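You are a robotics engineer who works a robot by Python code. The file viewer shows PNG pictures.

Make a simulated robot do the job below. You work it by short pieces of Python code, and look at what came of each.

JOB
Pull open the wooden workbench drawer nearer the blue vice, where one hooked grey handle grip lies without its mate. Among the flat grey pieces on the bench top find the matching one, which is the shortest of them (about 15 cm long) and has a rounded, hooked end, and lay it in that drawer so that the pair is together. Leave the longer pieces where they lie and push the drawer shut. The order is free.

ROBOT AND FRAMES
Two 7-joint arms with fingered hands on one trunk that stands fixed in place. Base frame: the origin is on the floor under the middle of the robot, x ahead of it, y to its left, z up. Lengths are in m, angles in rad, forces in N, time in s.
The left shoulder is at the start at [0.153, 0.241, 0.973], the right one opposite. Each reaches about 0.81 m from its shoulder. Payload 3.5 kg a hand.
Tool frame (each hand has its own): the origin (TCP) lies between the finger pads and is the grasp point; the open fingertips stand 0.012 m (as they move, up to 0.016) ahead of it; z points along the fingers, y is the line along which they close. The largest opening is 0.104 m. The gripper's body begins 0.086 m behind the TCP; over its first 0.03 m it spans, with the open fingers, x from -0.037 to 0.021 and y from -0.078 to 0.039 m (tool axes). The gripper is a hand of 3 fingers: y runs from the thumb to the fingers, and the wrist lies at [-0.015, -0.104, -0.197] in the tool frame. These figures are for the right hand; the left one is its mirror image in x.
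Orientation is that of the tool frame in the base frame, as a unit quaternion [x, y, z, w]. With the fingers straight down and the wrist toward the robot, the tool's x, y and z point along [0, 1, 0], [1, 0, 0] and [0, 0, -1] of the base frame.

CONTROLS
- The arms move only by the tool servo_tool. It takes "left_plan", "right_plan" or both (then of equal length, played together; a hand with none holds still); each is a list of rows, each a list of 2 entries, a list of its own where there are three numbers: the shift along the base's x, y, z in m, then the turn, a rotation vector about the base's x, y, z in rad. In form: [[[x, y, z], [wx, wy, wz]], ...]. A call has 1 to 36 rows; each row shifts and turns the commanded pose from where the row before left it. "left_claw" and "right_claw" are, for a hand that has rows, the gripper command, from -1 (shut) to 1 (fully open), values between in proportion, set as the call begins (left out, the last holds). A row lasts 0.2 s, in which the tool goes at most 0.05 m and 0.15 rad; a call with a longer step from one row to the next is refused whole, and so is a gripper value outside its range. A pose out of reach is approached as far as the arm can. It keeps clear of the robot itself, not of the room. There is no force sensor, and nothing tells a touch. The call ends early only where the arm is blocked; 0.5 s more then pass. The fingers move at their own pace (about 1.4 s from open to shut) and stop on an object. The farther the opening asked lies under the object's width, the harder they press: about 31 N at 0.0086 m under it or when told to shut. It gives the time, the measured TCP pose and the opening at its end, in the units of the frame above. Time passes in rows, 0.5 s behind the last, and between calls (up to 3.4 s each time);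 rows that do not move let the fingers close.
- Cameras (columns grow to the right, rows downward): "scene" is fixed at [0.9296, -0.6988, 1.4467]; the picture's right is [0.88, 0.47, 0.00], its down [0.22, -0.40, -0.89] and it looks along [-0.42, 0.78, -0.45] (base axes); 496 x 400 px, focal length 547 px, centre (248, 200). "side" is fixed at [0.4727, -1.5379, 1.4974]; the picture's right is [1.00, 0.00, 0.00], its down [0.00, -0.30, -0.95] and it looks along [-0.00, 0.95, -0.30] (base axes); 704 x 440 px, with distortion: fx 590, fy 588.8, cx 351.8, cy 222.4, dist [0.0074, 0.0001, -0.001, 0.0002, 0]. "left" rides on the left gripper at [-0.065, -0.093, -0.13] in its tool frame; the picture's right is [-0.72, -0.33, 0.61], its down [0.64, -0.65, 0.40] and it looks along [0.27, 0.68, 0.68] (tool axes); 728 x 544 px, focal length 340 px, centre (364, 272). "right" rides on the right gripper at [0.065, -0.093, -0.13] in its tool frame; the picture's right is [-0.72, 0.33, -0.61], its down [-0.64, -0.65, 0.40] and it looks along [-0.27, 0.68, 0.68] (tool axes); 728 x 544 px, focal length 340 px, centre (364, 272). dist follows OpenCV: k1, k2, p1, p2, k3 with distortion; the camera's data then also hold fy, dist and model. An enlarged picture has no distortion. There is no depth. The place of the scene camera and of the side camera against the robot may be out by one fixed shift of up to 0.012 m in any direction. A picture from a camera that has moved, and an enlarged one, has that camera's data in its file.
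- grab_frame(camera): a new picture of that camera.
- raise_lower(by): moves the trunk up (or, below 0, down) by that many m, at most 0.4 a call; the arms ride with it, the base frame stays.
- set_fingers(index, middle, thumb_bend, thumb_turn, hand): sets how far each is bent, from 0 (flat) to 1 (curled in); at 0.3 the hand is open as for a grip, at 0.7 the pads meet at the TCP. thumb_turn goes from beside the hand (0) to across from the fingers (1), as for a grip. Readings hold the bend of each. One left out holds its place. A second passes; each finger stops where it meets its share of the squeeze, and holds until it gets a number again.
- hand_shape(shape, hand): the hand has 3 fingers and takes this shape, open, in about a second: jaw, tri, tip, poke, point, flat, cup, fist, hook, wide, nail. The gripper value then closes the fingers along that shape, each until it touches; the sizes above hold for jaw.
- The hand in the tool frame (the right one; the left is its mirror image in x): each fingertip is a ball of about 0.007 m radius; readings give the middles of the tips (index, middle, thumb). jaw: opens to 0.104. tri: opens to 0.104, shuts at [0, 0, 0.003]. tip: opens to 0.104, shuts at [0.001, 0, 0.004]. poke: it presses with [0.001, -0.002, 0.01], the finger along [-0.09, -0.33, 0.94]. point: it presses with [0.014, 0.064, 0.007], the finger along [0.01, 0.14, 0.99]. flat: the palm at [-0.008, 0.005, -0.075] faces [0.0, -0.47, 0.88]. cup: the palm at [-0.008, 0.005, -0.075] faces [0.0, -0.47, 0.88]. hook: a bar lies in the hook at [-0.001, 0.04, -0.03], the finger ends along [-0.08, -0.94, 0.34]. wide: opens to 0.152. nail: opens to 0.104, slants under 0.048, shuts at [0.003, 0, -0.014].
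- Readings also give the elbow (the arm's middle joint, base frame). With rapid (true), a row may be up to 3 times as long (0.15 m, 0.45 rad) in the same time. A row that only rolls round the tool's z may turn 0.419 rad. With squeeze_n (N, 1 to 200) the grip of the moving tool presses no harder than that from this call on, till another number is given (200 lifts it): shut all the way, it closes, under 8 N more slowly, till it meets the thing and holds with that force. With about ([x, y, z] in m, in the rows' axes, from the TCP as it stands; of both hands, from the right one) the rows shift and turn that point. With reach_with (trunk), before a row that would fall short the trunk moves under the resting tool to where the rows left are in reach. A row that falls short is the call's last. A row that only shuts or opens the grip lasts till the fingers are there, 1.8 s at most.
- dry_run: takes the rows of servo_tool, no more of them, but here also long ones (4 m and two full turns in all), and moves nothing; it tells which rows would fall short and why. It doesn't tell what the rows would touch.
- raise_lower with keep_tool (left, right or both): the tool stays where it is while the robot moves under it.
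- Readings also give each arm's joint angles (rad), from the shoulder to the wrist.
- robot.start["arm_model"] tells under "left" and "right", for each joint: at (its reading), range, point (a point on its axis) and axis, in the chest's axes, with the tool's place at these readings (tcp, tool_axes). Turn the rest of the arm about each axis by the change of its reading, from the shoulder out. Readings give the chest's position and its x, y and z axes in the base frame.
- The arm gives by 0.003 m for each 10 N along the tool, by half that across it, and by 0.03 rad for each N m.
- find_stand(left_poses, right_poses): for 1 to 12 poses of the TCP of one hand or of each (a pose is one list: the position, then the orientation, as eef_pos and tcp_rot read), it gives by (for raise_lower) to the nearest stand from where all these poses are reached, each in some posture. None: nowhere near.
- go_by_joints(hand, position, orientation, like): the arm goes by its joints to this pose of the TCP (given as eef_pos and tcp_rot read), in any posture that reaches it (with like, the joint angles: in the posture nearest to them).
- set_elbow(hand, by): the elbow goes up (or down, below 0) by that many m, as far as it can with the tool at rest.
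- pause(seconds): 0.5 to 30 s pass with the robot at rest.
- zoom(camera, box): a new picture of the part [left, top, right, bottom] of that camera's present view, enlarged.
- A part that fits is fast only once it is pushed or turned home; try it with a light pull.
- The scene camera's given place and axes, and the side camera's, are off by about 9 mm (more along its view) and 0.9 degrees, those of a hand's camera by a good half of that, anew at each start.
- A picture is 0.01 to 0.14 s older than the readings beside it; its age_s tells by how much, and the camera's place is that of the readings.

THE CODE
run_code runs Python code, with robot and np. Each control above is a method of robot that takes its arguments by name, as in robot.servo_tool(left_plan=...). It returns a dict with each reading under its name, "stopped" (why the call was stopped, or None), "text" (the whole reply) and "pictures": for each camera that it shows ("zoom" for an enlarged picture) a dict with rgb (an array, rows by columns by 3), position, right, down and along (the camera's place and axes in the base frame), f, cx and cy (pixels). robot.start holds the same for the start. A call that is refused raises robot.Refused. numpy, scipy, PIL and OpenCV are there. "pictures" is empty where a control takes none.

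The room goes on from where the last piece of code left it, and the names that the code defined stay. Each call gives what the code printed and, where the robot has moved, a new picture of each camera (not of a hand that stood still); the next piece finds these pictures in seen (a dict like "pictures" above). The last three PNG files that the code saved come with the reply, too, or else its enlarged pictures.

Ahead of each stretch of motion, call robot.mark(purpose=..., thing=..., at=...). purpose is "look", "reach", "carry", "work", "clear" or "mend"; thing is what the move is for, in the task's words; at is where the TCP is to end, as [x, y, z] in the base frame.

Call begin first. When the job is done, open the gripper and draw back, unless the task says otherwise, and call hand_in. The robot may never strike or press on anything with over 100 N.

Request:
begin()

```text
The code runs in /workdir/runs/start0.
clock: 0.0
left_eef_pos: [0.3676, 0.3462, 1.0783]
left_tcp_rot: [0.707, 0.707, 0.0, 0.0]
left_finger_gap: 0.1038
left_shape: jaw
left_bend: [0.3, 0.3, 0.3, 0.97]
left_fingertips: [[-0.0059, 0.0579, 0.0036], [0.0115, 0.0592, 0.0039], [0.0005, -0.059, 0.0018]]
left_joint angles: [0.927, 1.988, 0.496, 2.084, 2.121, -1.674, 0.668]
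left_elbow: [0.1061, 0.5094, 1.1031]
right_eef_pos: [0.4612, -0.0832, 1.1463]
right_tcp_rot: [0.708, 0.706, 0.0, 0.0]
right_finger_gap: 0.1036
right_shape: jaw
right_bend: [0.3, 0.3, 0.3, 0.97]
right_fingertips: [[0.0061, 0.058, 0.0027], [-0.0115, 0.0595, 0.0039], [0.0003, -0.0595, 0.0024]]
right_joint angles: [2.735, 0.382, -1.176, 1.595, 1.723, -2.011, 1.272]
right_elbow: [0.3486, -0.329, 1.1853]
trunk travel left (down, up): [-0.075, 0.679]
chest position: [0.1338, 0.0004, 0.981]
chest axes: [[0.9282, -0.0002, -0.3722], [0.0002, 1.0, 0.0], [0.3722, -0.0001, 0.9282]]
at 0 s; pictures: scene, right, left, side
```

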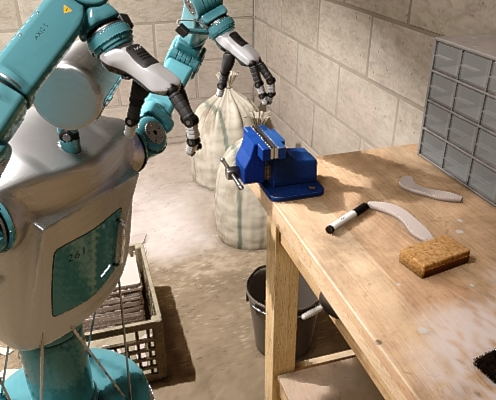

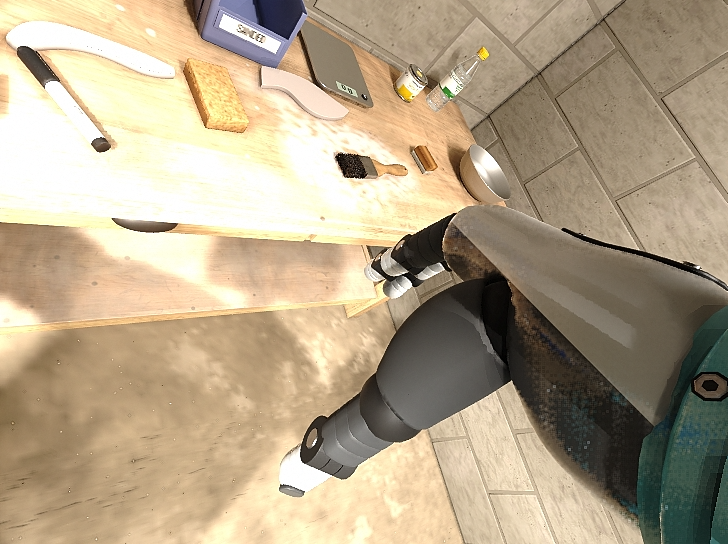

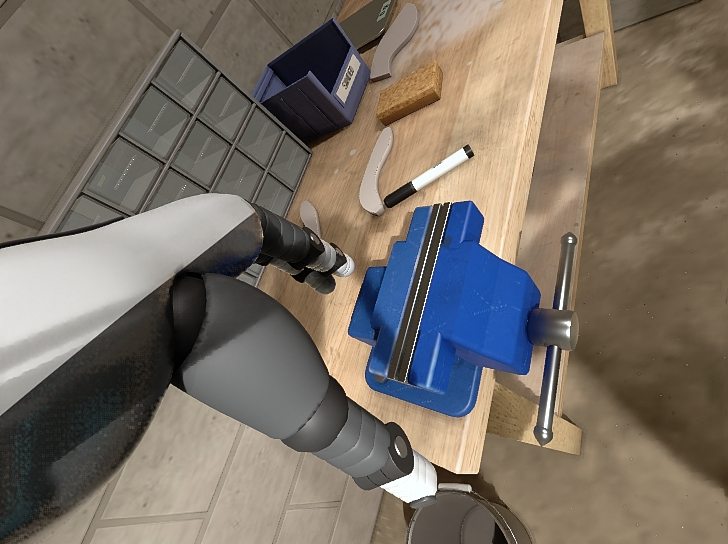

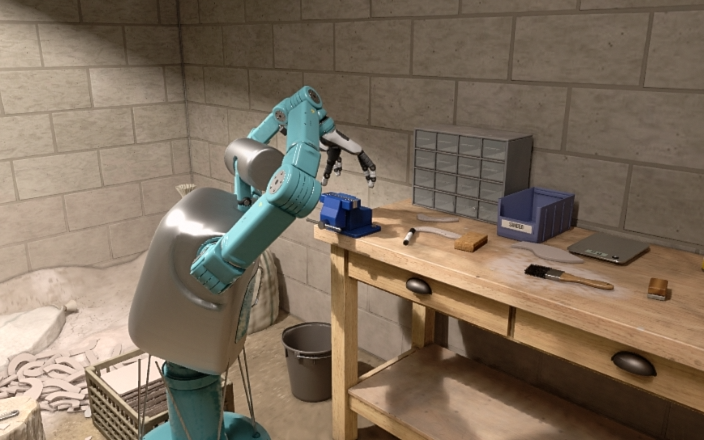

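```python
import numpy as np, json
from PIL import Image
print({k:v for k,v in robot.start.items() if k not in('pictures','text')})
for k,p in robot.start['pictures'].items():
    print(k,{a:(b if a!='rgb' else b.shape) for a,b in p.items()})
z1=robot.zoom(camera='side',box=[380,250,470,320])
z2=robot.zoom(camera='side',box=[380,180,520,270])
z3=robot.zoom(camera='scene',box=[310,150,496,300])
for z in (z1,z2,z3):
    print({a:(b if a!='rgb' else b.shape) for a,b in z['pictures']['zoom'].items()})
```

```text
{'stopped': None, 'clock': 0.0, 'left_eef_pos': [0.3676, 0.3462, 1.0783], 'left_tcp_rot': [0.707, 0.707, 0.0, 0.0], 'left_finger_gap': 0.1038, 'left_shape': 'jaw', 'left_bend': [0.3, 0.3, 0.3, 0.97], 'left_fingertips': [[-0.0059, 0.0579, 0.0036], [0.0115, 0.0592, 0.0039], [0.0005, -0.059, 0.0018]], 'left_joint angles': [0.927, 1.988, 0.496, 2.084, 2.121, -1.674, 0.668], 'left_elbow': [0.1061, 0.5094, 1.1031], 'right_eef_pos': [0.4612, -0.0832, 1.1463], 'right_tcp_rot': [0.708, 0.706, 0.0, 0.0], 'right_finger_gap': 0.1036, 'right_shape': 'jaw', 'right_bend': [0.3, 0.3, 0.3, 0.97], 'right_fingertips': [[0.0061, 0.058, 0.0027], [-0.0115, 0.0595, 0.0039], [0.0003, -0.0595, 0.0024]], 'right_joint angles': [2.735, 0.382, -1.176, 1.595, 1.723, -2.011, 1.272], 'right_elbow': [0.3486, -0.329, 1.1853], 'trunk travel left (down, up)': [-0.075, 0.679], 'chest position': [0.1338, 0.0004, 0.981], 'chest axes': [[0.9282, -0.0002, -0.3722], [0.0002, 1.0, 0.0], [0.3722, -0.0001, 0.9282]], 'arm_model': {'left': {'at': [0.9266, 1.98793, 0.49567, 2.08305, 2.1211, -1.67342, 0.66776], 'range': [[-1.15192, 2.96706], [-0.40143, 2.56563], [-2.56563, 2.56563], [0.03491, 2.51327], [-2.86234, 2.86234], [-2.00713, 2.00713], [-3.00197, 3.00197]], 'point': [[0.02, 0.1735, 0.0], [0.02, 0.2405, 0.0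], [-0.0093, 0.3232, 0.022], [-0.0725, 0.5107, 0.1011], [-0.0499, 0.476, 0.185], [0.01, 0.3594, 0.3216], [0.0571, 0.3594, 0.2932]], 'axis': [[0.0, -1.0, 0.0], [0.6006, 0.0, 0.7995], [0.3239, -0.9143, -0.2433], [0.9287, 0.3563, -0.1028], [-0.3162, 0.6161, -0.7214], [-0.3205, -0.7851, -0.53], [-0.8558, 0.0002, 0.5172]], 'slides': [False, False, False, False, False, False, False], 'tcp': [0.1803, 0.3443, 0.1774], 'tool_axes': [[0.0002, 1.0, 0.0], [0.9281, -0.0002, 0.3722], [0.3722, -0.0001, -0.9281]]}, 'right': {'at': [2.73476, 0.3831, -1.17565, 1.59523, 1.72264, -2.00992, 1.27182], 'range': [[-1.15192, 2.96706], [-0.40143, 2.56563], [-2.56563, 2.56563], [0.03491, 2.51327], [-2.86234, 2.86234], [-2.00713, 2.00713], [-3.00197, 3.00197]], 'point': [[0.02, -0.1735, 0.0], [0.02, -0.2405, 0.0], [0.0532, -0.2743, 0.0771], [0.1245, -0.3287, 0.2704], [0.1147, -0.2617, 0.3351], [0.072, -0.098, 0.42], [0.119, -0.098, 0.3915]], 'axis': [[0.0, -1.0, 0.0], [0.9184, 0.0, -0.3957], [0.367, -0.3738, 0.8518], [-0.9046, -0.357, 0.2331], [-0.2259, 0.8649, 0.4482], [0.4942, -0.2947, 0.8179], [0.8559, -0.0001, -0.5172]], 'slides': [False, False, False, False, False, False, False], 'tcp': [0.2423, -0.0829, 0.2758], 'tool_axes': [[0.0002, 1.0, 0.0], [0.9281, -0.0002, 0.3722], [0.3722, 0.0, -0.9281]]}}}
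scene {'position': array([ 0.9296, -0.6988,  1.4467]), 'right': array([0.8808, 0.4735, 0.    ]), 'down': array([ 0.2154, -0.4007, -0.8905]), 'along': array([-0.4216,  0.7844, -0.4549]), 'f': 547.3, 'cx': 248.0, 'cy': 200.0, 'age_s': 0.095, 'rgb': (400, 496, 3)}
right {'position': array([ 0.3685, -0.018 ,  1.2765]), 'right': array([ 0.3262, -0.7184,  0.6145]), 'down': array([-0.6523, -0.6415, -0.4036]), 'along': array([ 0.6841, -0.2691, -0.6779]), 'f': 339.8, 'cx': 364.0, 'cy': 272.0, 'age_s': 0.036, 'rgb': (544, 728, 3)}
left {'position': array([0.2747, 0.2779, 1.2079]), 'right': array([-0.3274, -0.7188, -0.6133]), 'down': array([-0.6521,  0.6416, -0.4039]), 'along': array([ 0.6838,  0.2677, -0.6787]), 'f': 339.8, 'cx': 364.0, 'cy': 272.0, 'age_s': 0.042, 'rgb': (544, 728, 3)}
side {'position': array([ 0.4727, -1.5379,  1.4974]), 'right': array([1.    , 0.0011, 0.    ]), 'down': array([ 3.00e-04, -3.00e-01, -9.54e-01]), 'along': array([-0.001,  0.954, -0.3  ]), 'f': 590.0, 'cx': 351.8, 'cy': 222.4, 'fy': 588.8, 'dist': array([ 0.0074,  0.0001, -0.001 ,  0.0002,  0.    ]), 'model': 'radial', 'age_s': 0.09, 'rgb': (440, 704, 3)}
{'position': array([ 0.4727, -1.5379,  1.4974]), 'right': array([1.    , 0.0011, 0.    ]), 'down': array([ 3.00e-04, -3.00e-01, -9.54e-01]), 'along': array([-0.001,  0.954, -0.3  ]), 'f': 3713.8, 'cx': -108.6, 'cy': -174.3, 'age_s': 0.09, 'rgb': (442, 704, 3)}
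{'position': array([ 0.4727, -1.5379,  1.4974]), 'right': array([1.    , 0.0011, 0.    ]), 'down': array([ 3.00e-04, -3.00e-01, -9.54e-01]), 'along': array([-0.001,  0.954, -0.3  ]), 'f': 2887.8, 'cx': -128.3, 'cy': 207.8, 'age_s': 0.09, 'rgb': (442, 704, 3)}
{'position': array([ 0.9296, -0.6988,  1.4467]), 'right': array([0.8808, 0.4735, 0.    ]), 'down': array([ 0.2154, -0.4007, -0.8905]), 'along': array([-0.4216,  0.7844, -0.4549]), 'f': 1459.5, 'cx': -165.3, 'cy': 133.3, 'age_s': 0.095, 'rgb': (400, 496, 3)}
at 0 s; pictures: 002_zoom.png, 003_zoom.png, 004_zoom.png
```

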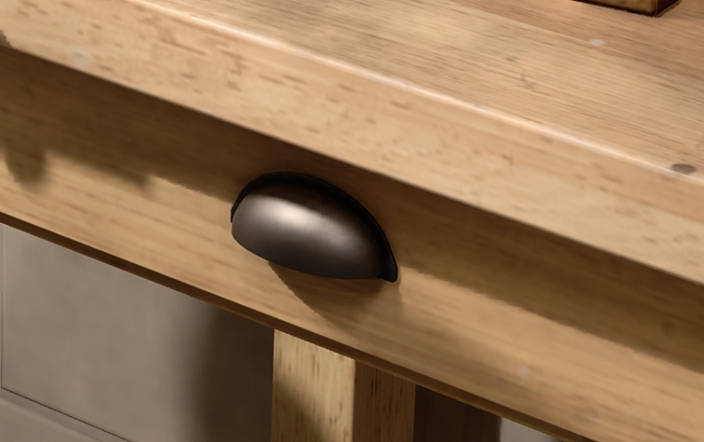

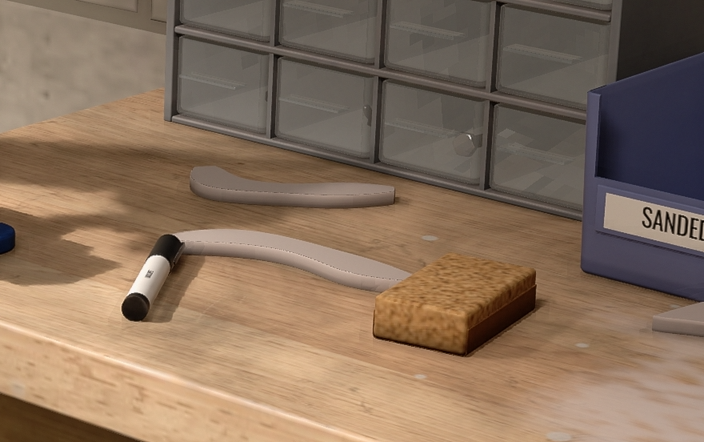

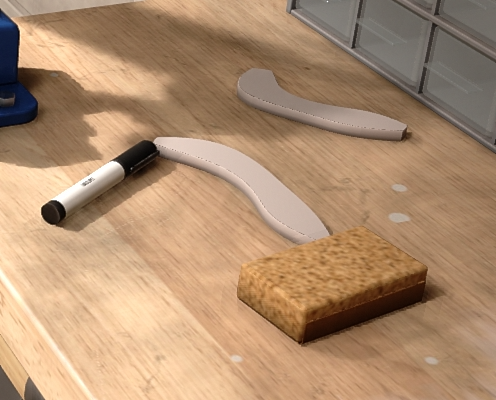

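```python
import cv2
from scipy.spatial.transform import Rotation as Rot
S=robot.start['pictures']
def ray(p,u,v):
    if 'dist' in p and p.get('dist') is not None:
        K=np.array([[p['f'],0,p['cx']],[0,p.get('fy',p['f']),p['cy']],[0,0,1]])
        x,y=cv2.undistortPoints(np.array([[[u,v]]],float),K,np.array(p['dist'],float))[0,0]
    else:
        x=(u-p['cx'])/p['f']; y=(v-p['cy'])/p['f']
    d=np.array(p['along'])+x*np.array(p['right'])+y*np.array(p['down'])
    return np.array(p['position']),d/np.linalg.norm(d)
def onz(p,u,v,z):
    o,d=ray(p,u,v); return o+d*(z-o[2])/d[2]
def onplane(p,u,v,P,n):
    o,d=ray(p,u,v); return o+d*np.dot(np.array(P)-o,n)/np.dot(d,n)
def tri(*obs):
    A=np.zeros((3,3));b=np.zeros(3);R=[]
    for p,u,v in obs:
        o,d=ray(p,u,v);M=np.eye(3)-np.outer(d,d);A+=M;b+=M@o;R.append((o,M))
    X=np.linalg.solve(A,b)
    return X,[round(float(np.linalg.norm(M@(X-o))),4) for o,M in R]
def proj(p,X):
    d=np.array(X)-np.array(p['position'])
    z=d@np.array(p['along'])
    return np.array([p['cx']+p['f']*(d@np.array(p['right']))/z,p['cy']+p.get('fy',p['f'])*(d@np.array(p['down']))/z])
def zm(cam,box): return robot.zoom(camera=cam,box=box)['pictures']['zoom']
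Z1,Z2,Z3=[z['pictures']['zoom'] for z in (z1,z2,z3)]
Z4=zm('left',[280,0,480,240])
Z5=zm('right',[0,0,400,260])
Z6=zm('side',[500,210,704,340])
np.set_printoptions(precision=4,suppress=True)
```

```text
at 0 s; pictures: 005_zoom.png, 006_zoom.png, 007_zoom.png
```

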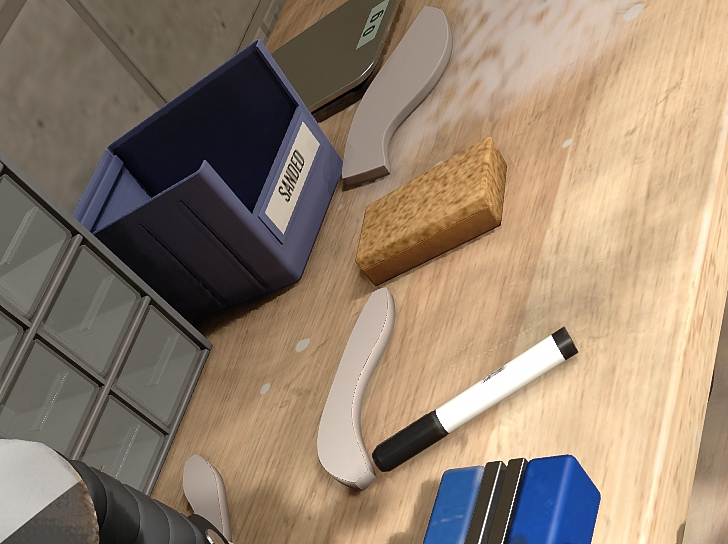

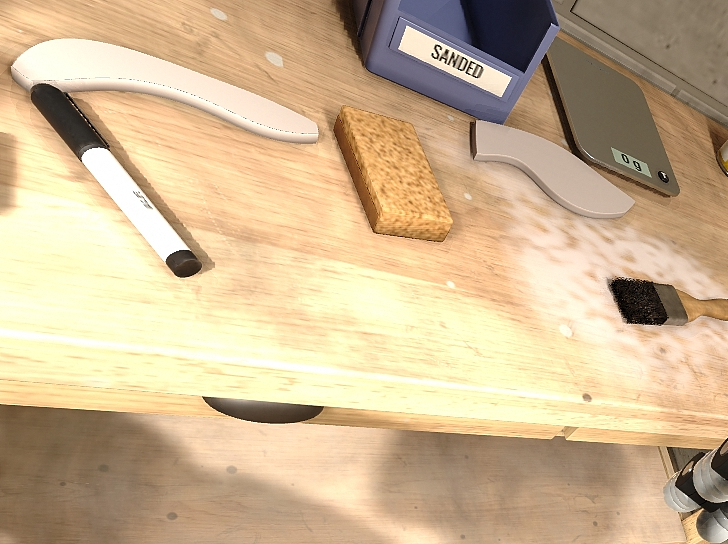

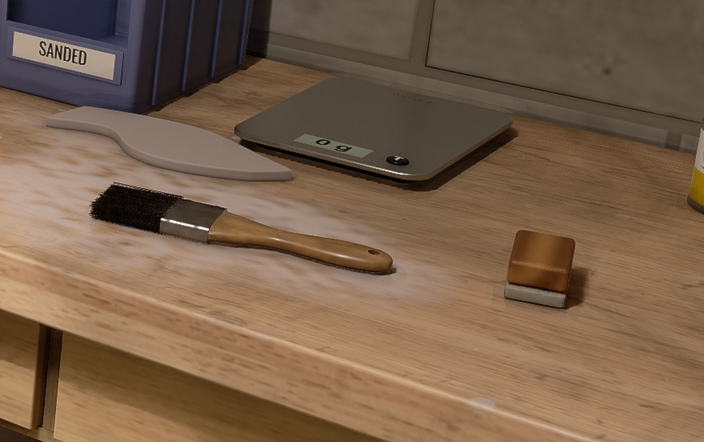

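```python
pts={'dotA':[(Z2,430,238),(Z3,399,217),(Z4,303,345),(Z5,274,59)],
'dotB':[(Z3,399,187),(Z4,265,388),(Z5,219,14)],
'dotC':[(Z2,420,377),(Z3,237,358),(Z4,567,143),(Z5,451,285)],
'dotD':[(Z2,583,345),(Z3,431,360),(Z5,468,196)],
'markerend':[(Z2,135,307),(Z3,53,211),(Z4,567,342),(Z5,184,264)],
'spongecorner':[(Z2,467,353),(Z3,303,342),(Z5,445,241)],
}
for k,o in pts.items(): print(k,*tri(*o))
for k,o in pts.items():
    print(k,[onz(*a,0.85) for a in o])
```

```text
dotA [0.8496 0.3154 0.8899] [0.0038, 0.0132, 0.004, 0.0148]
dotB [0.8447 0.3605 0.8889] [0.0142, 0.0034, 0.0146]
dotC [0.7948 0.0917 0.8822] [0.0072, 0.0132, 0.0028, 0.0091]
dotD [0.9048 0.1447 0.8838] [0.0077, 0.0138, 0.0104]
markerend [0.6323 0.1938 0.8927] [0.008, 0.0143, 0.0042, 0.0094]
spongecorner [0.8287 0.1209 0.8878] [0.0075, 0.0134, 0.0099]
dotA [array([0.8744, 0.4485, 0.85  ]), array([0.8486, 0.4151, 0.85  ]), array([0.9148, 0.3227, 0.85  ]), array([0.8824, 0.3291, 0.85  ])]
dotB [array([0.8401, 0.4669, 0.85  ]), array([0.9103, 0.3735, 0.85  ]), array([0.876 , 0.3768, 0.85  ])]
dotC [array([0.8163, 0.1659, 0.85  ]), array([0.7828, 0.1612, 0.85  ]), array([0.8412, 0.0762, 0.85  ]), array([0.8194, 0.0924, 0.85  ])]
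dotD [array([0.9326, 0.2244, 0.85  ]), array([0.9012, 0.2222, 0.85  ]), array([0.9343, 0.1504, 0.85  ])]
markerend [array([0.6482, 0.2982, 0.85  ]), array([0.5989, 0.2918, 0.85  ]), array([0.6766, 0.187 , 0.85  ]), array([0.6558, 0.2059, 0.85  ])]
spongecorner [array([0.8544, 0.2094, 0.85  ]), array([0.8187, 0.2021, 0.85  ]), array([0.8588, 0.1266, 0.85  ])]
at 0 s; pictures: none, as the robot has not moved
```

```python
st=robot.start
def tipsw(r,h):
    R=Rot.from_quat(r[h+'_tcp_rot']).as_matrix()
    return np.array(r[h+'_eef_pos'])+np.array(r[h+'_fingertips'])@R.T
from PIL import ImageDraw
def show(p,pts,name,scale=1,lines=None):
    im=Image.fromarray(np.asarray(p['rgb']).astype(np.uint8))
    if scale!=1: im=im.resize((im.width*scale,im.height*scale),Image.LANCZOS)
    d=ImageDraw.Draw(im)
    for X in pts:
        u,v=proj(p,X)*scale
        d.ellipse([u-3,v-3,u+3,v+3],outline=(255,0,0))
    for L in (lines or []):
        d.line([tuple(proj(p,X)*scale) for X in L],fill=(0,255,0))
    im.save(name)
T=np.vstack([tipsw(st,'left'),tipsw(st,'right')]);print(T)
Z7=zm('scene',[115,60,285,170]); Z8=zm('side',[300,140,400,210])
show(Z7,T,'a.png',2); show(Z8,T,'b.png',2)
for Z in (Z7,Z8): print([proj(Z,X)*2 for X in T])
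```

```text
[[ 0.4255  0.3403  1.0747]
 [ 0.4268  0.3577  1.0744]
 [ 0.3086  0.3467  1.0765]
 [ 0.5192 -0.0773  1.1436]
 [ 0.5207 -0.0949  1.1424]
 [ 0.4017 -0.0827  1.1439]]
[array([904.0982, 379.1396]), array([927.4646, 367.8356]), array([643.3429, 326.2842]), array([507.3211, 625.8519]), array([473.8368, 655.4119]), array([119.994 , 551.7465])]
[array([551.4754, 418.5557]), array([558.0447, 404.9703]), array([100.8065, 406.213 ]), array([964.5689, 540.2472]), array([974.3764, 566.907 ]), array([381.2596, 545.0713])]
at 0 s; pictures: a.png, b.png
```

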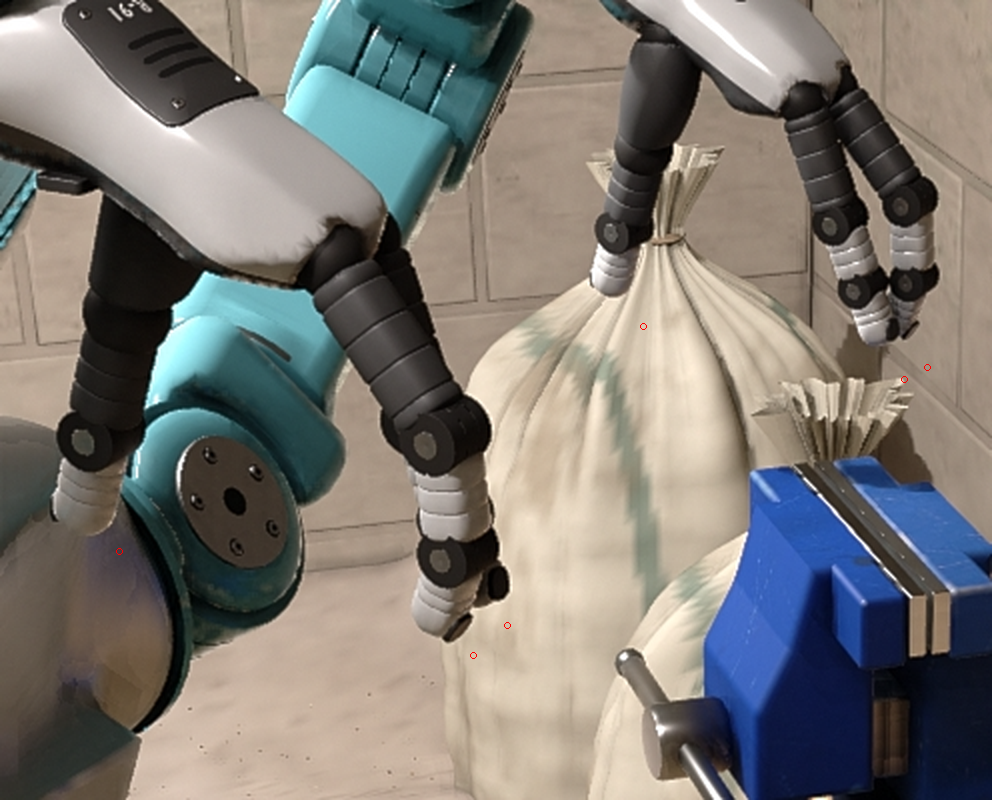

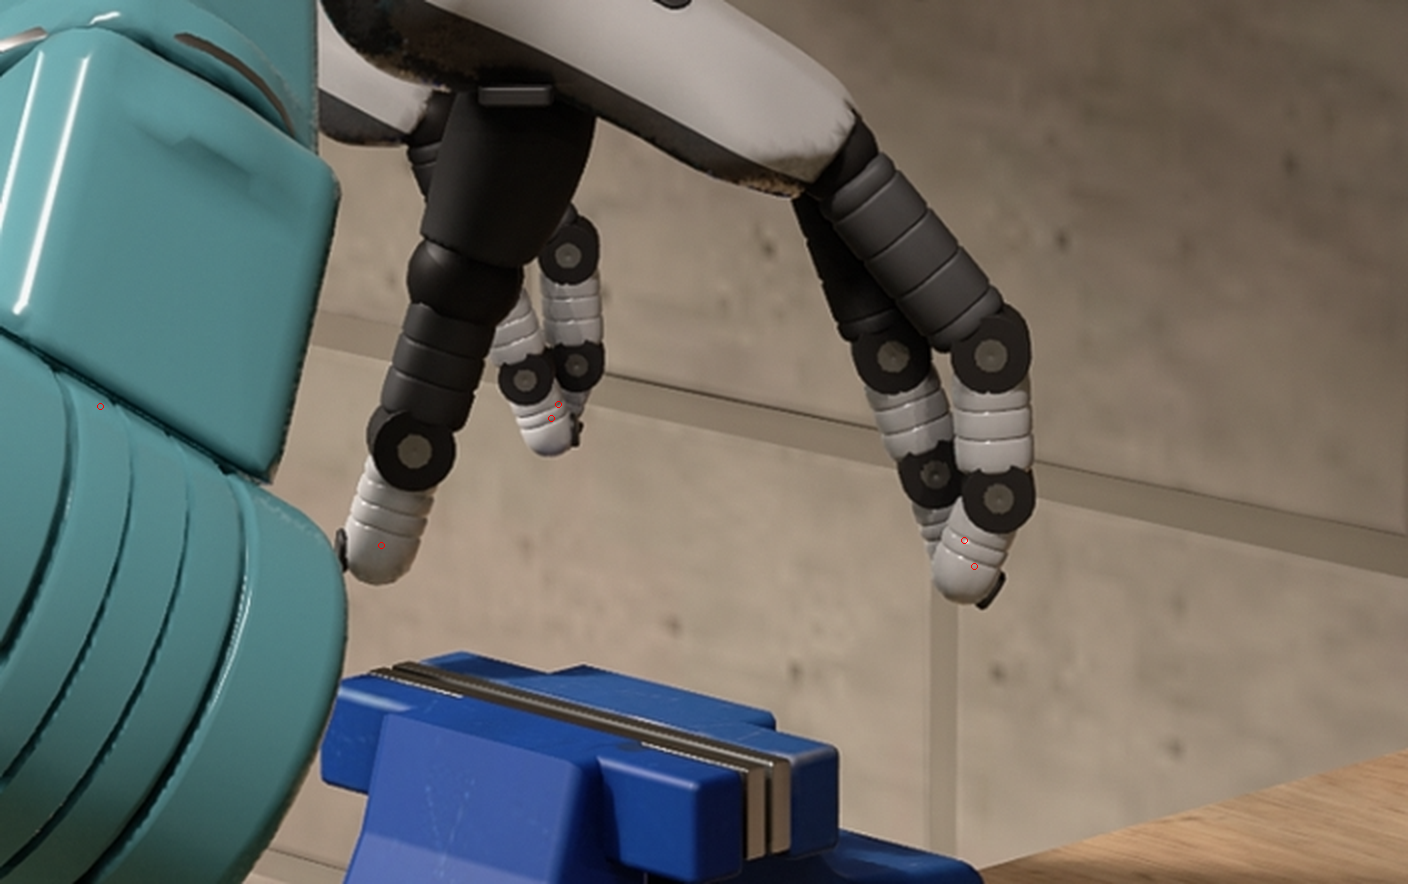

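```python
Z9=zm('right',[250,230,470,510]); Z10=zm('left',[270,230,490,520]); 
show(Z9,T[3:],'a.png',1); show(Z10,T[:3],'b.png',1)
print([proj(Z9,X) for X in T[3:]],[proj(Z10,X) for X in T[:3]])
Z11=zm('side',[300,180,420,290]); show(Z11,[],'c.png',2)
```

```text
[array([403.599 ,  60.5851]), array([440.5416,  94.3813]), array([249.1608, 454.2805])] [array([295.9925,  65.1497]), array([259.3736,  96.3212]), array([431.6643, 444.9237])]
at 0 s; pictures: a.png, b.png, c.png
```

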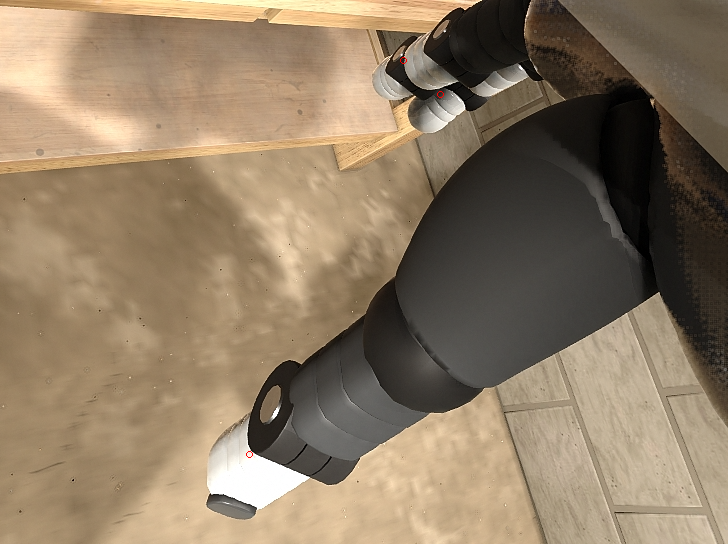

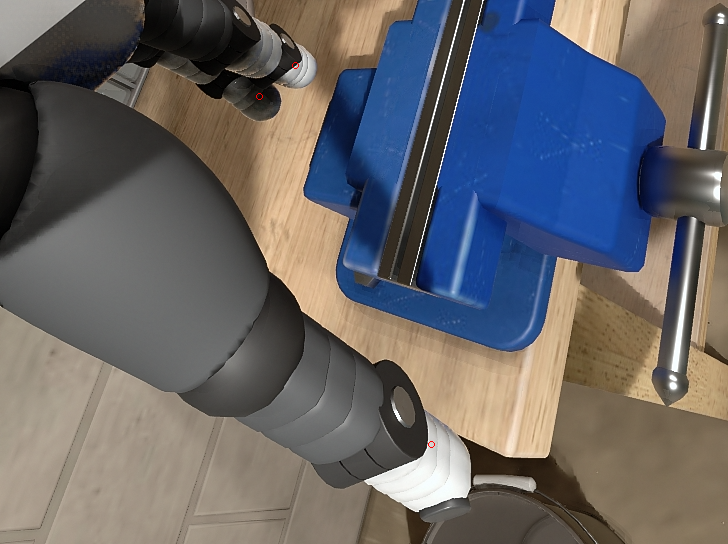

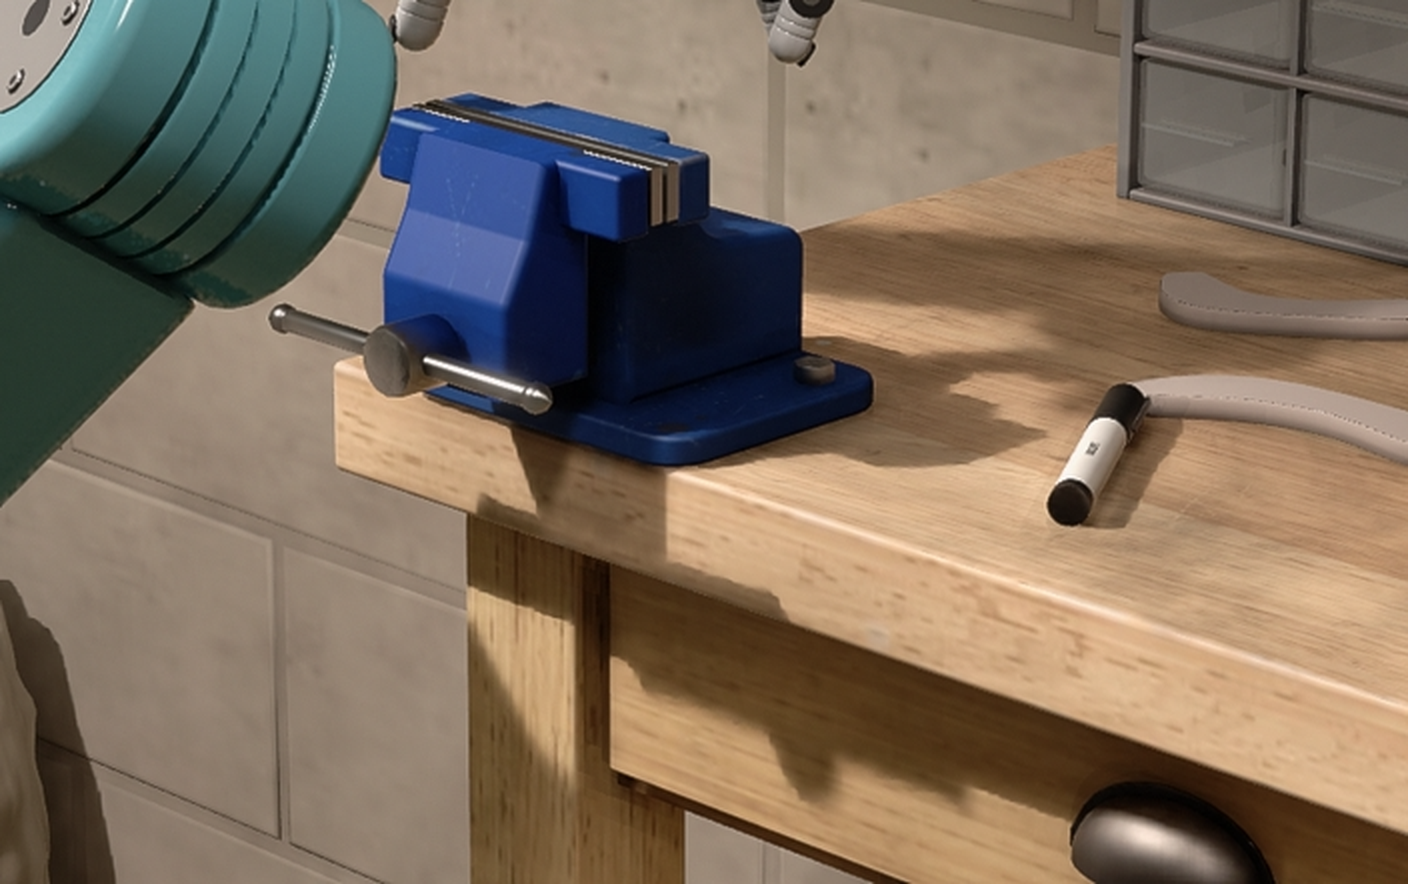

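```python
Z12=zm('scene',[215,110,365,230]); show(Z12,[],'a.png',2)
Z13=zm('left',[340,180,600,490]); show(Z13,[],'b.png',2)
Z14=zm('scene',[260,240,420,400]); show(Z14,[],'c.png',2)
```

```text
at 0 s; pictures: a.png, b.png, c.png
```

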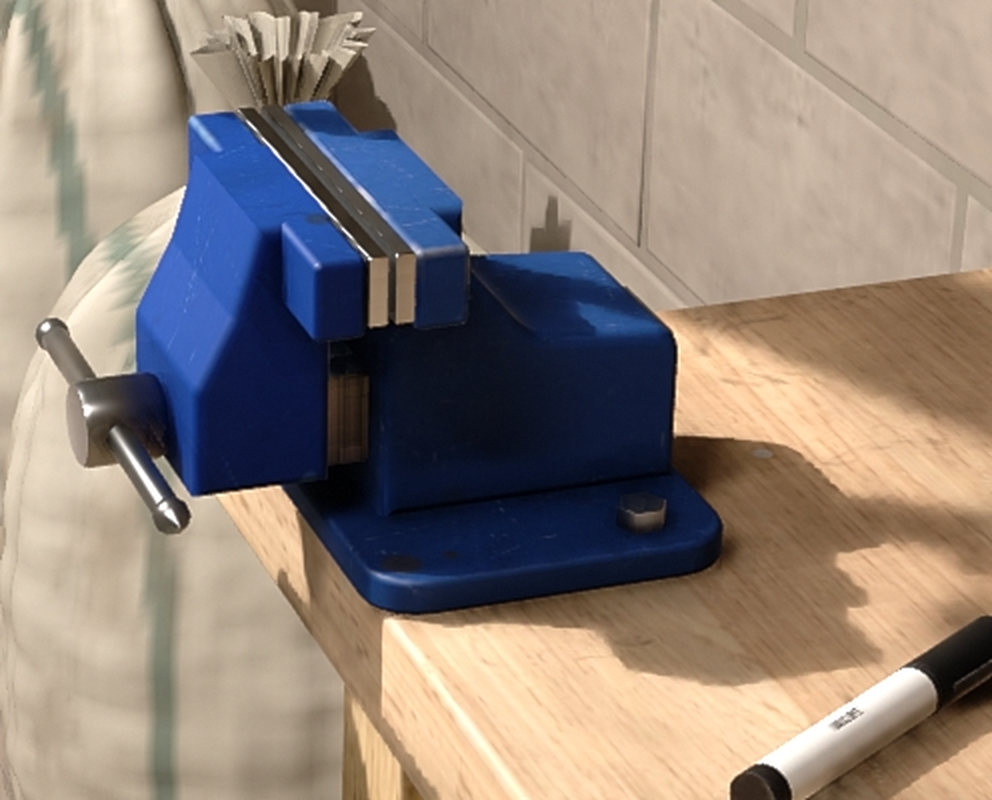

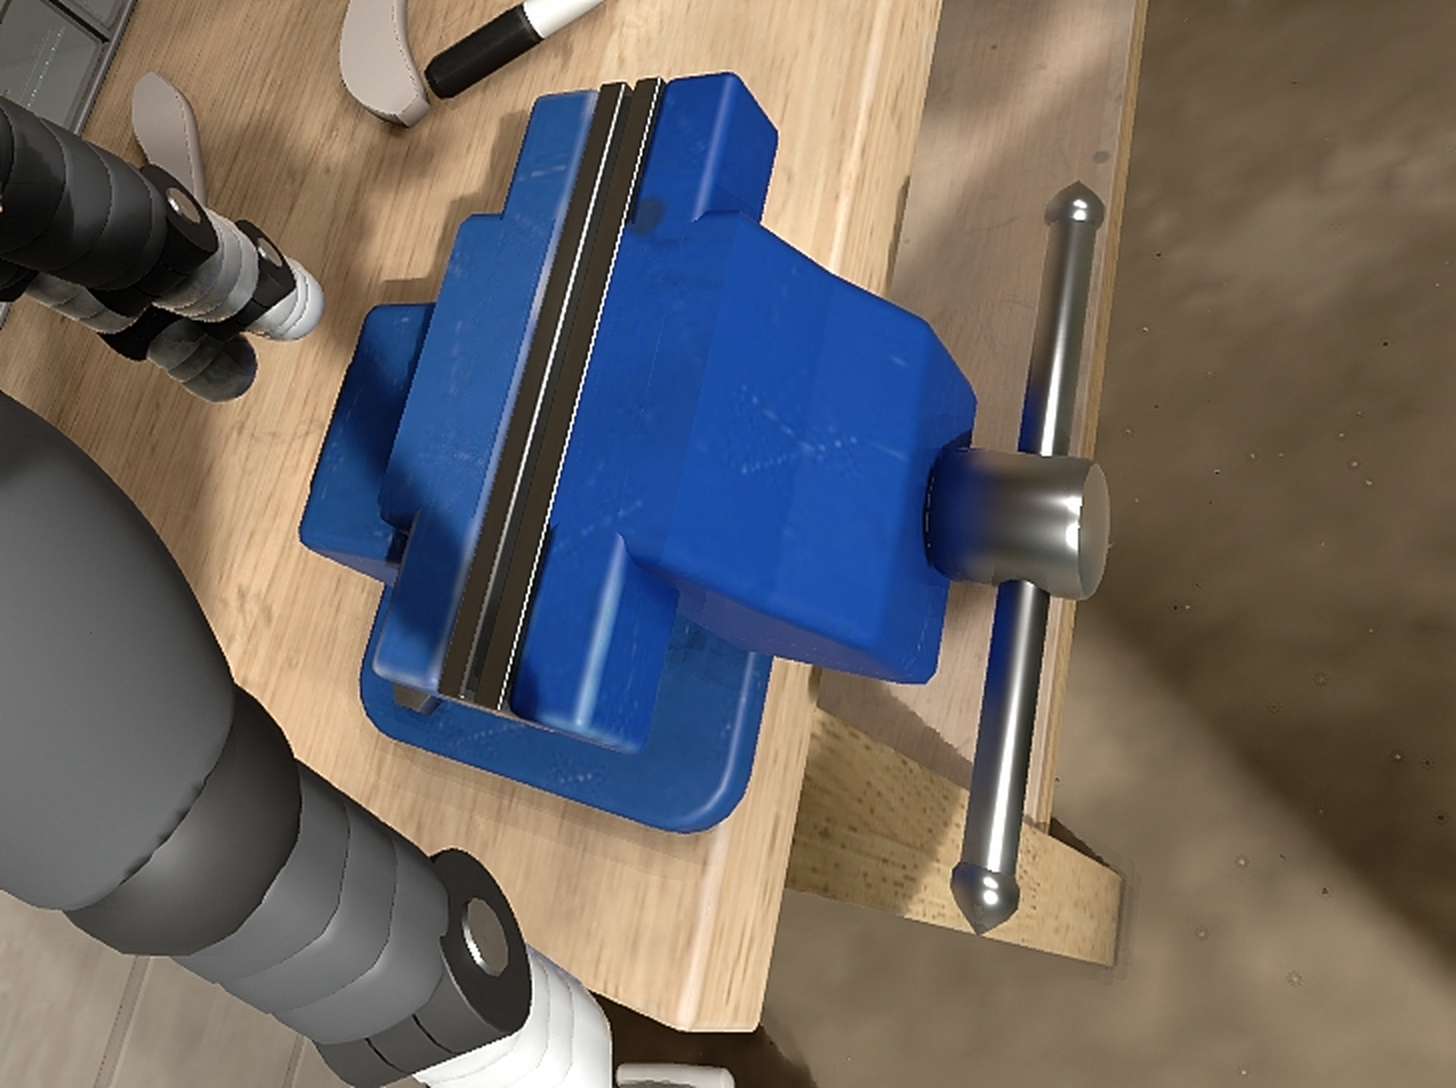

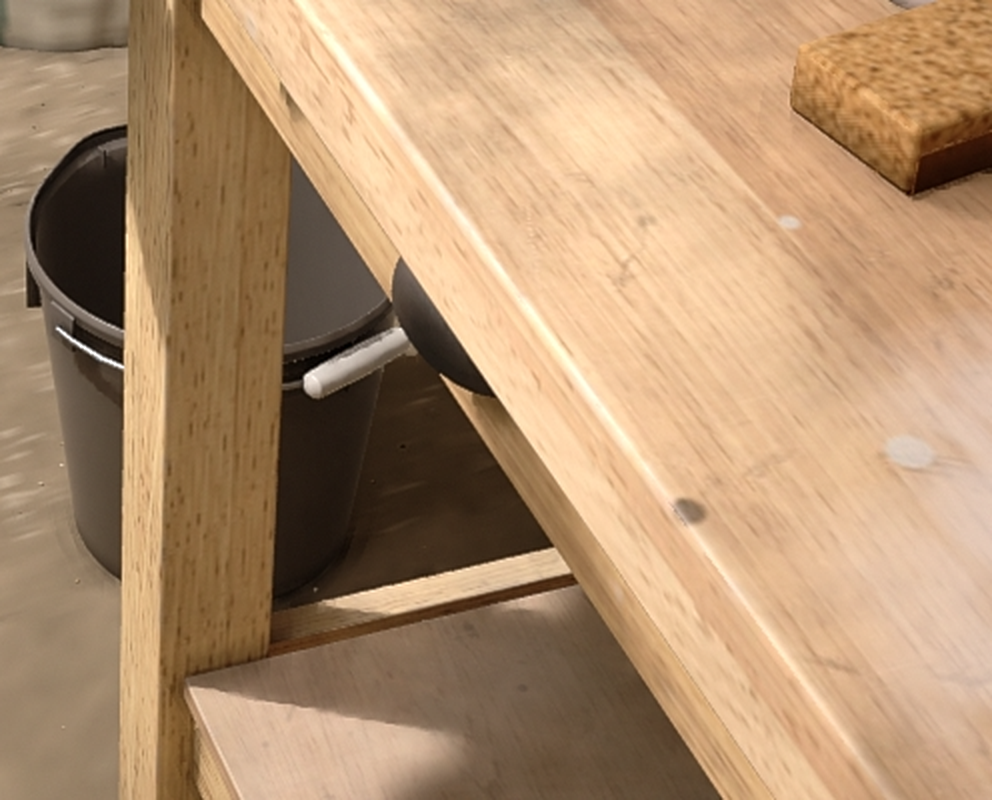

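```python
from scipy.optimize import least_squares
CAMS=['scene','side','left','right']
for Z in (Z1,Z2,Z6,Z8,Z11): Z['cam']='side'
for Z in (Z3,Z7,Z12,Z14): Z['cam']='scene'
for Z in (Z4,Z10,Z13): Z['cam']='left'
for Z in (Z5,Z9): Z['cam']='right'
for k in S: S[k]['cam']=k
def zm(cam,box):
    p=robot.zoom(camera=cam,box=box)['pictures']['zoom']; p['cam']=cam; return p
COR={c:np.zeros(6) for c in CAMS}
def cor(p,C=None):
    c=(C or COR)[p['cam']]
    R=np.array([p['right'],p['down'],p['along']],float).T
    U,_,Vt=np.linalg.svd(R);R=U@Vt
    R2=R@Rot.from_rotvec(c[3:]).as_matrix()
    q=dict(p);q['position']=np.array(p['position'])+R@c[:3];q['right'],q['down'],q['along']=R2.T
    return q
h=lambda Z,u,v:(Z,u/2,v/2)
pts={'dotA':[(Z2,430,238),(Z3,399,217),(Z4,303,345),(Z5,274,59)],
'dotB':[(Z3,399,187),(Z4,265,388),(Z5,219,14)],
'dotC':[(Z2,420,377),(Z3,237,358),(Z4,567,143),(Z5,451,285),h(Z14,789,222),(Z1,597,42)],
'dotD':[(Z2,583,345),(Z3,431,360),(Z5,468,196)],
'dotE':[h(Z14,910,452),(Z4,634,12),(Z5,566,331)],
'knot':[h(Z14,688,511),(Z1,683,168),(Z5,586,397)],
'spongecorner':[(Z2,467,354),(Z3,303,342),(Z5,445,241)],
'ball1':[h(Z11,537,399),h(Z12,171,515),h(Z13,1075,206)],
'ball2':[h(Z11,283,319),h(Z12,52,333),h(Z13,985,893)],
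'jaw1':[h(Z11,651,168),h(Z12,369,260),h(Z13,663,79)],
'jaw2':[h(Z11,413,106),h(Z12,236,111),h(Z13,500,709)],
'bolt':[h(Z11,816,362),h(Z12,642,500)],
'corner':[h(Z11,336,467),h(Z13,757,1030)],
'button':[(Z6,397,160),(Z5,664,176)],
}
known=[(T[0],h(Z7,872,326)),(T[1],h(Z7,897,318)),(T[2],h(Z7,611,276)),(T[4],h(Z7,440,610)),(T[5],h(Z7,84,503)),
(T[5],h(Z8,381,550)),(T[4],h(Z8,966,571)),(T[0],h(Z8,546,431)),
(T[3],(Z9,393,79)),(T[4],(Z9,431,111)),(T[5],(Z9,243,473)),(T[0],(Z10,297,68)),(T[1],(Z10,259,99)),(T[2],(Z10,433,467))]
def BA(pts,known,flat=('dotA','dotB','dotC','dotD','dotE'),verbose=True):
    names=list(pts)
    X0=np.concatenate([tri(*[(cor(p),u,v) for p,u,v in pts[n]])[0] for n in names])
    def un(x):
        return {c:x[6*i:6*i+6] for i,c in enumerate(CAMS)},x[24:-1].reshape(-1,3),x[-1]
    def res(x):
        C,X,zt=un(x);r=[]
        for c in CAMS:
            s=(0.009,0.012) if c in('scene','side') else (0.004,0.007)
            r+=list(C[c][:3]/s[0])+list(C[c][3:]/s[1])
        def e(p,u,v,P,sig):
            o,d=ray(cor(p,C),u,v);w=P-o
            return list((w-d*(w@d))/sig)
        for n,P in zip(names,X):
            for p,u,v in pts[n]: r+=e(p,u,v,P,0.0008)
            if n in flat: r.append((P[2]-zt)/0.0003)
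        for P,(p,u,v) in known: r+=e(p,u,v,P,0.0012)
        return np.array(r)
    s=least_squares(res,np.concatenate([np.concatenate([COR[c] for c in CAMS]),X0,[0.885]]),loss='soft_l1')
    C,X,zt=un(s.x)
    COR.update(C)
    if verbose:
        print('cost',s.cost,'zt',zt)
        for c in CAMS: print(c,C[c])
        for n in names: print(n,*tri(*[(cor(p),u,v) for p,u,v in pts[n]]))
        for P,(p,u,v) in known:
            o,d=ray(cor(p),u,v);w=P-o;print(p['cam'],round(float(np.linalg.norm(w-d*(w@d))),4),end='; ')
    return zt
ZT=BA(pts,known)
```

```text
cost 50.69218066089232 zt 0.8786965856558686
scene [ 0.0033  0.0001  0.0027 -0.0155  0.0052  0.01  ]
side [-0.0026  0.0037 -0.004   0.0031  0.002   0.0027]
left [-0.0008 -0.0017  0.0037 -0.0014  0.0015 -0.012 ]
right [ 0.0033 -0.0047 -0.0051  0.0063 -0.0024  0.0071]
dotA [0.8592 0.3204 0.8847] [0.0114, 0.0093, 0.0021, 0.0031]
dotB [0.8599 0.3678 0.8789] [0.0001, 0.0002, 0.0001]
dotC [0.8033 0.0936 0.8785] [0.0004, 0.0004, 0.0002, 0.0005, 0.0001, 0.0003]
dotD [0.9142 0.1488 0.8784] [0.0005, 0.0005, 0.0002]
dotE [ 0.8645 -0.0048  0.8784] [0.0002, 0.0003, 0.0002]
knot [ 0.8121 -0.0594  0.8781] [0.0008, 0.0004, 0.0005]
spongecorner [0.8377 0.1252 0.8817] [0.0004, 0.0006, 0.0003]
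ball1 [0.4328 0.2135 0.9255] [0.0007, 0.0004, 0.0004]
ball2 [0.3256 0.3225 0.9248] [0.0003, 0.0004, 0.0002]
jaw1 [0.4771 0.2653 1.0035] [0.0006, 0.0004, 0.0003]
jaw2 [0.3778 0.3664 1.0033] [0.0009, 0.0006, 0.0004]
bolt [0.546  0.3381 0.901 ] [0.0006, 0.0006]
corner [0.3403 0.4115 0.8297] [0.0001, 0.0001]
button [1.2234 0.0373 0.8976] [0.0001, 0.0001]
scene 0.0006; scene 0.0014; scene 0.0004; scene 0.0006; scene 0.001; side 0.0007; side 0.0009; side 0.0004; right 0.0004; right 0.0003; right 0.0007; left 0.0002; left 0.0003; left 0.0005;
at 0 s; pictures: none, as the robot has not moved
```

```python
pts['dotA']=pts['dotA'][1:]
ZT=BA(pts,known)
print()
# bench lower front edge (z=0.83)
zb=0.8295
E=[onz(cor(Z11),336/2,467/2,zb),onz(cor(Z11),1408/2,832/2,zb),onz(cor(Z1),0,47,zb),onz(cor(Z1),704,283,zb),onz(cor(Z6),0,308,zb),onz(cor(Z6),380,440,zb),
   onz(cor(Z14),493/2,393/2,zb),onz(cor(Z14),780/2,800/2,zb),onz(cor(Z13),757/2,1030/2,zb),onz(cor(Z13),940/2,0,zb),onz(cor(Z5),0,379,zb),onz(cor(Z5),728,438,zb)]
E=np.array(E);print(E)
c=E.mean(0);_,_,Vt=np.linalg.svd(E-c);a=Vt[0];a=a*np.sign(a[0]);a[2]=0
n=np.array([-a[1],a[0],0]);print(a,n,np.degrees(np.arctan2(n[1],n[0])),(E-c)@n)
print('pieces')
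zt=ZT+0.012
for nm,Z,L in [('short',Z3,[(240,82),(247,69),(272,70),(405,124),(402,132)]),('short',Z2,[(192,172),(197,166),(217,166),(394,188)]),('mid',Z5,[(12,68),(317,128)]),('big',Z5,[(477,121),(476,152),(634,201)])]:
    P=np.array([onz(cor(Z),u,v,zt) for u,v in L]);print(nm,P,np.linalg.norm(P[0]-P[-1]))
```

```text
cost 11.964680624093504 zt 0.8789163049687451
scene [ 0.0027 -0.0001  0.0023 -0.0156  0.0058  0.0101]
side [-0.0008  0.0064 -0.0033  0.0047  0.001   0.0018]
left [-0.0007 -0.0015  0.0035 -0.0004  0.0009 -0.0113]
right [ 0.0032 -0.0046 -0.0049  0.0062 -0.002   0.0084]
dotA [0.8671 0.3215 0.8786] [0.0003, 0.0002, 0.0002]
dotB [0.8603 0.3673 0.8793] [0.0002, 0.0003, 0.0003]
dotC [0.8033 0.0933 0.8789] [0.0004, 0.0004, 0.0002, 0.0005, 0.0001, 0.0004]
dotD [0.9142 0.1483 0.879 ] [0.0003, 0.0004, 0.0002]
dotE [ 0.8645 -0.0051  0.8787] [0.0002, 0.0003, 0.0002]
knot [ 0.8122 -0.0597  0.8783] [0.0008, 0.0005, 0.0005]
spongecorner [0.8377 0.1248 0.8822] [0.0004, 0.0006, 0.0003]
ball1 [0.4328 0.2135 0.9256] [0.0006, 0.0004, 0.0003]
ball2 [0.3256 0.3226 0.925 ] [0.0003, 0.0004, 0.0002]
jaw1 [0.4771 0.2652 1.0037] [0.0007, 0.0005, 0.0004]
jaw2 [0.3778 0.3665 1.0035] [0.0008, 0.0006, 0.0004]
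bolt [0.546  0.3384 0.9012] [0.0004, 0.0004]
corner [0.3404 0.4115 0.8302] [0.0003, 0.0003]
button [1.2224 0.0365 0.8986] [0.0001, 0.0001]
scene 0.0005; scene 0.0012; scene 0.0002; scene 0.0004; scene 0.0011; side 0.0008; side 0.0006; side 0.0001; right 0.0004; right 0.0002; right 0.0006; left 0.0003; left 0.0004; left 0.0006; 
[[ 0.34    0.4132  0.8295]
 [ 0.7449  0.008   0.8295]
 [ 0.5267  0.2204  0.8295]
 [ 0.8224 -0.0699  0.8295]
 [ 0.8591 -0.1074  0.8295]
 [ 1.0674 -0.321   0.8295]
 [ 0.7267  0.02    0.8295]
 [ 0.8575 -0.1095  0.8295]
 [ 0.3407  0.4117  0.8295]
 [ 0.5848  0.1653  0.8295]
 [ 0.5377  0.213   0.8295]
 [ 0.9877 -0.239   0.8295]]
[ 0.7053 -0.7089  0.    ] [0.7089 0.7053 0.    ] 44.85619626405742 [ 0.001   0.0021 -0.0026  0.0021  0.0018 -0.0012 -0.0023 -0.0009  0.0004
 -0.0004 -0.0001  0.0001]
pieces
short [[0.7103 0.4715 0.8909]
 [0.7093 0.5004 0.8909]
 [0.7293 0.5083 0.8909]
 [0.8493 0.4543 0.8909]
 [0.8493 0.4387 0.8909]] 0.14286770657644893
short [[0.707  0.4891 0.8909]
 [0.7124 0.5047 0.8909]
 [0.7271 0.5046 0.8909]
 [0.848  0.4477 0.8909]] 0.14699732414043137
mid [[0.6727 0.3406 0.8909]
 [0.8238 0.2479 0.8909]] 0.17728960243592057
big [[1.0033 0.2021 0.8909]
 [0.9609 0.1755 0.8909]
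 [1.1279 0.0399 0.8909]] 0.20449372530862733
at 0 s; pictures: none, as the robot has not moved
```

```python
A=np.array([1,-1,0])/2**.5; N=np.array([1,1,0])/2**.5; UP=np.array([0,0,1.])
def B(P): P=np.array(P); return np.array([P@A,P@N,P[2]])
def W(s,d,z): return s*A+d*N+z*UP
Z15=zm('side',[590,335,680,395]); show(Z15,[],'a.png',2)
Z16=zm('right',[90,190,330,270]); show(Z16,[],'b.png',2)
Z17=zm('side',[470,290,560,360]); show(Z17,[],'c.png',1)
```

```text
at 0 s; pictures: a.png, b.png, c.png
```

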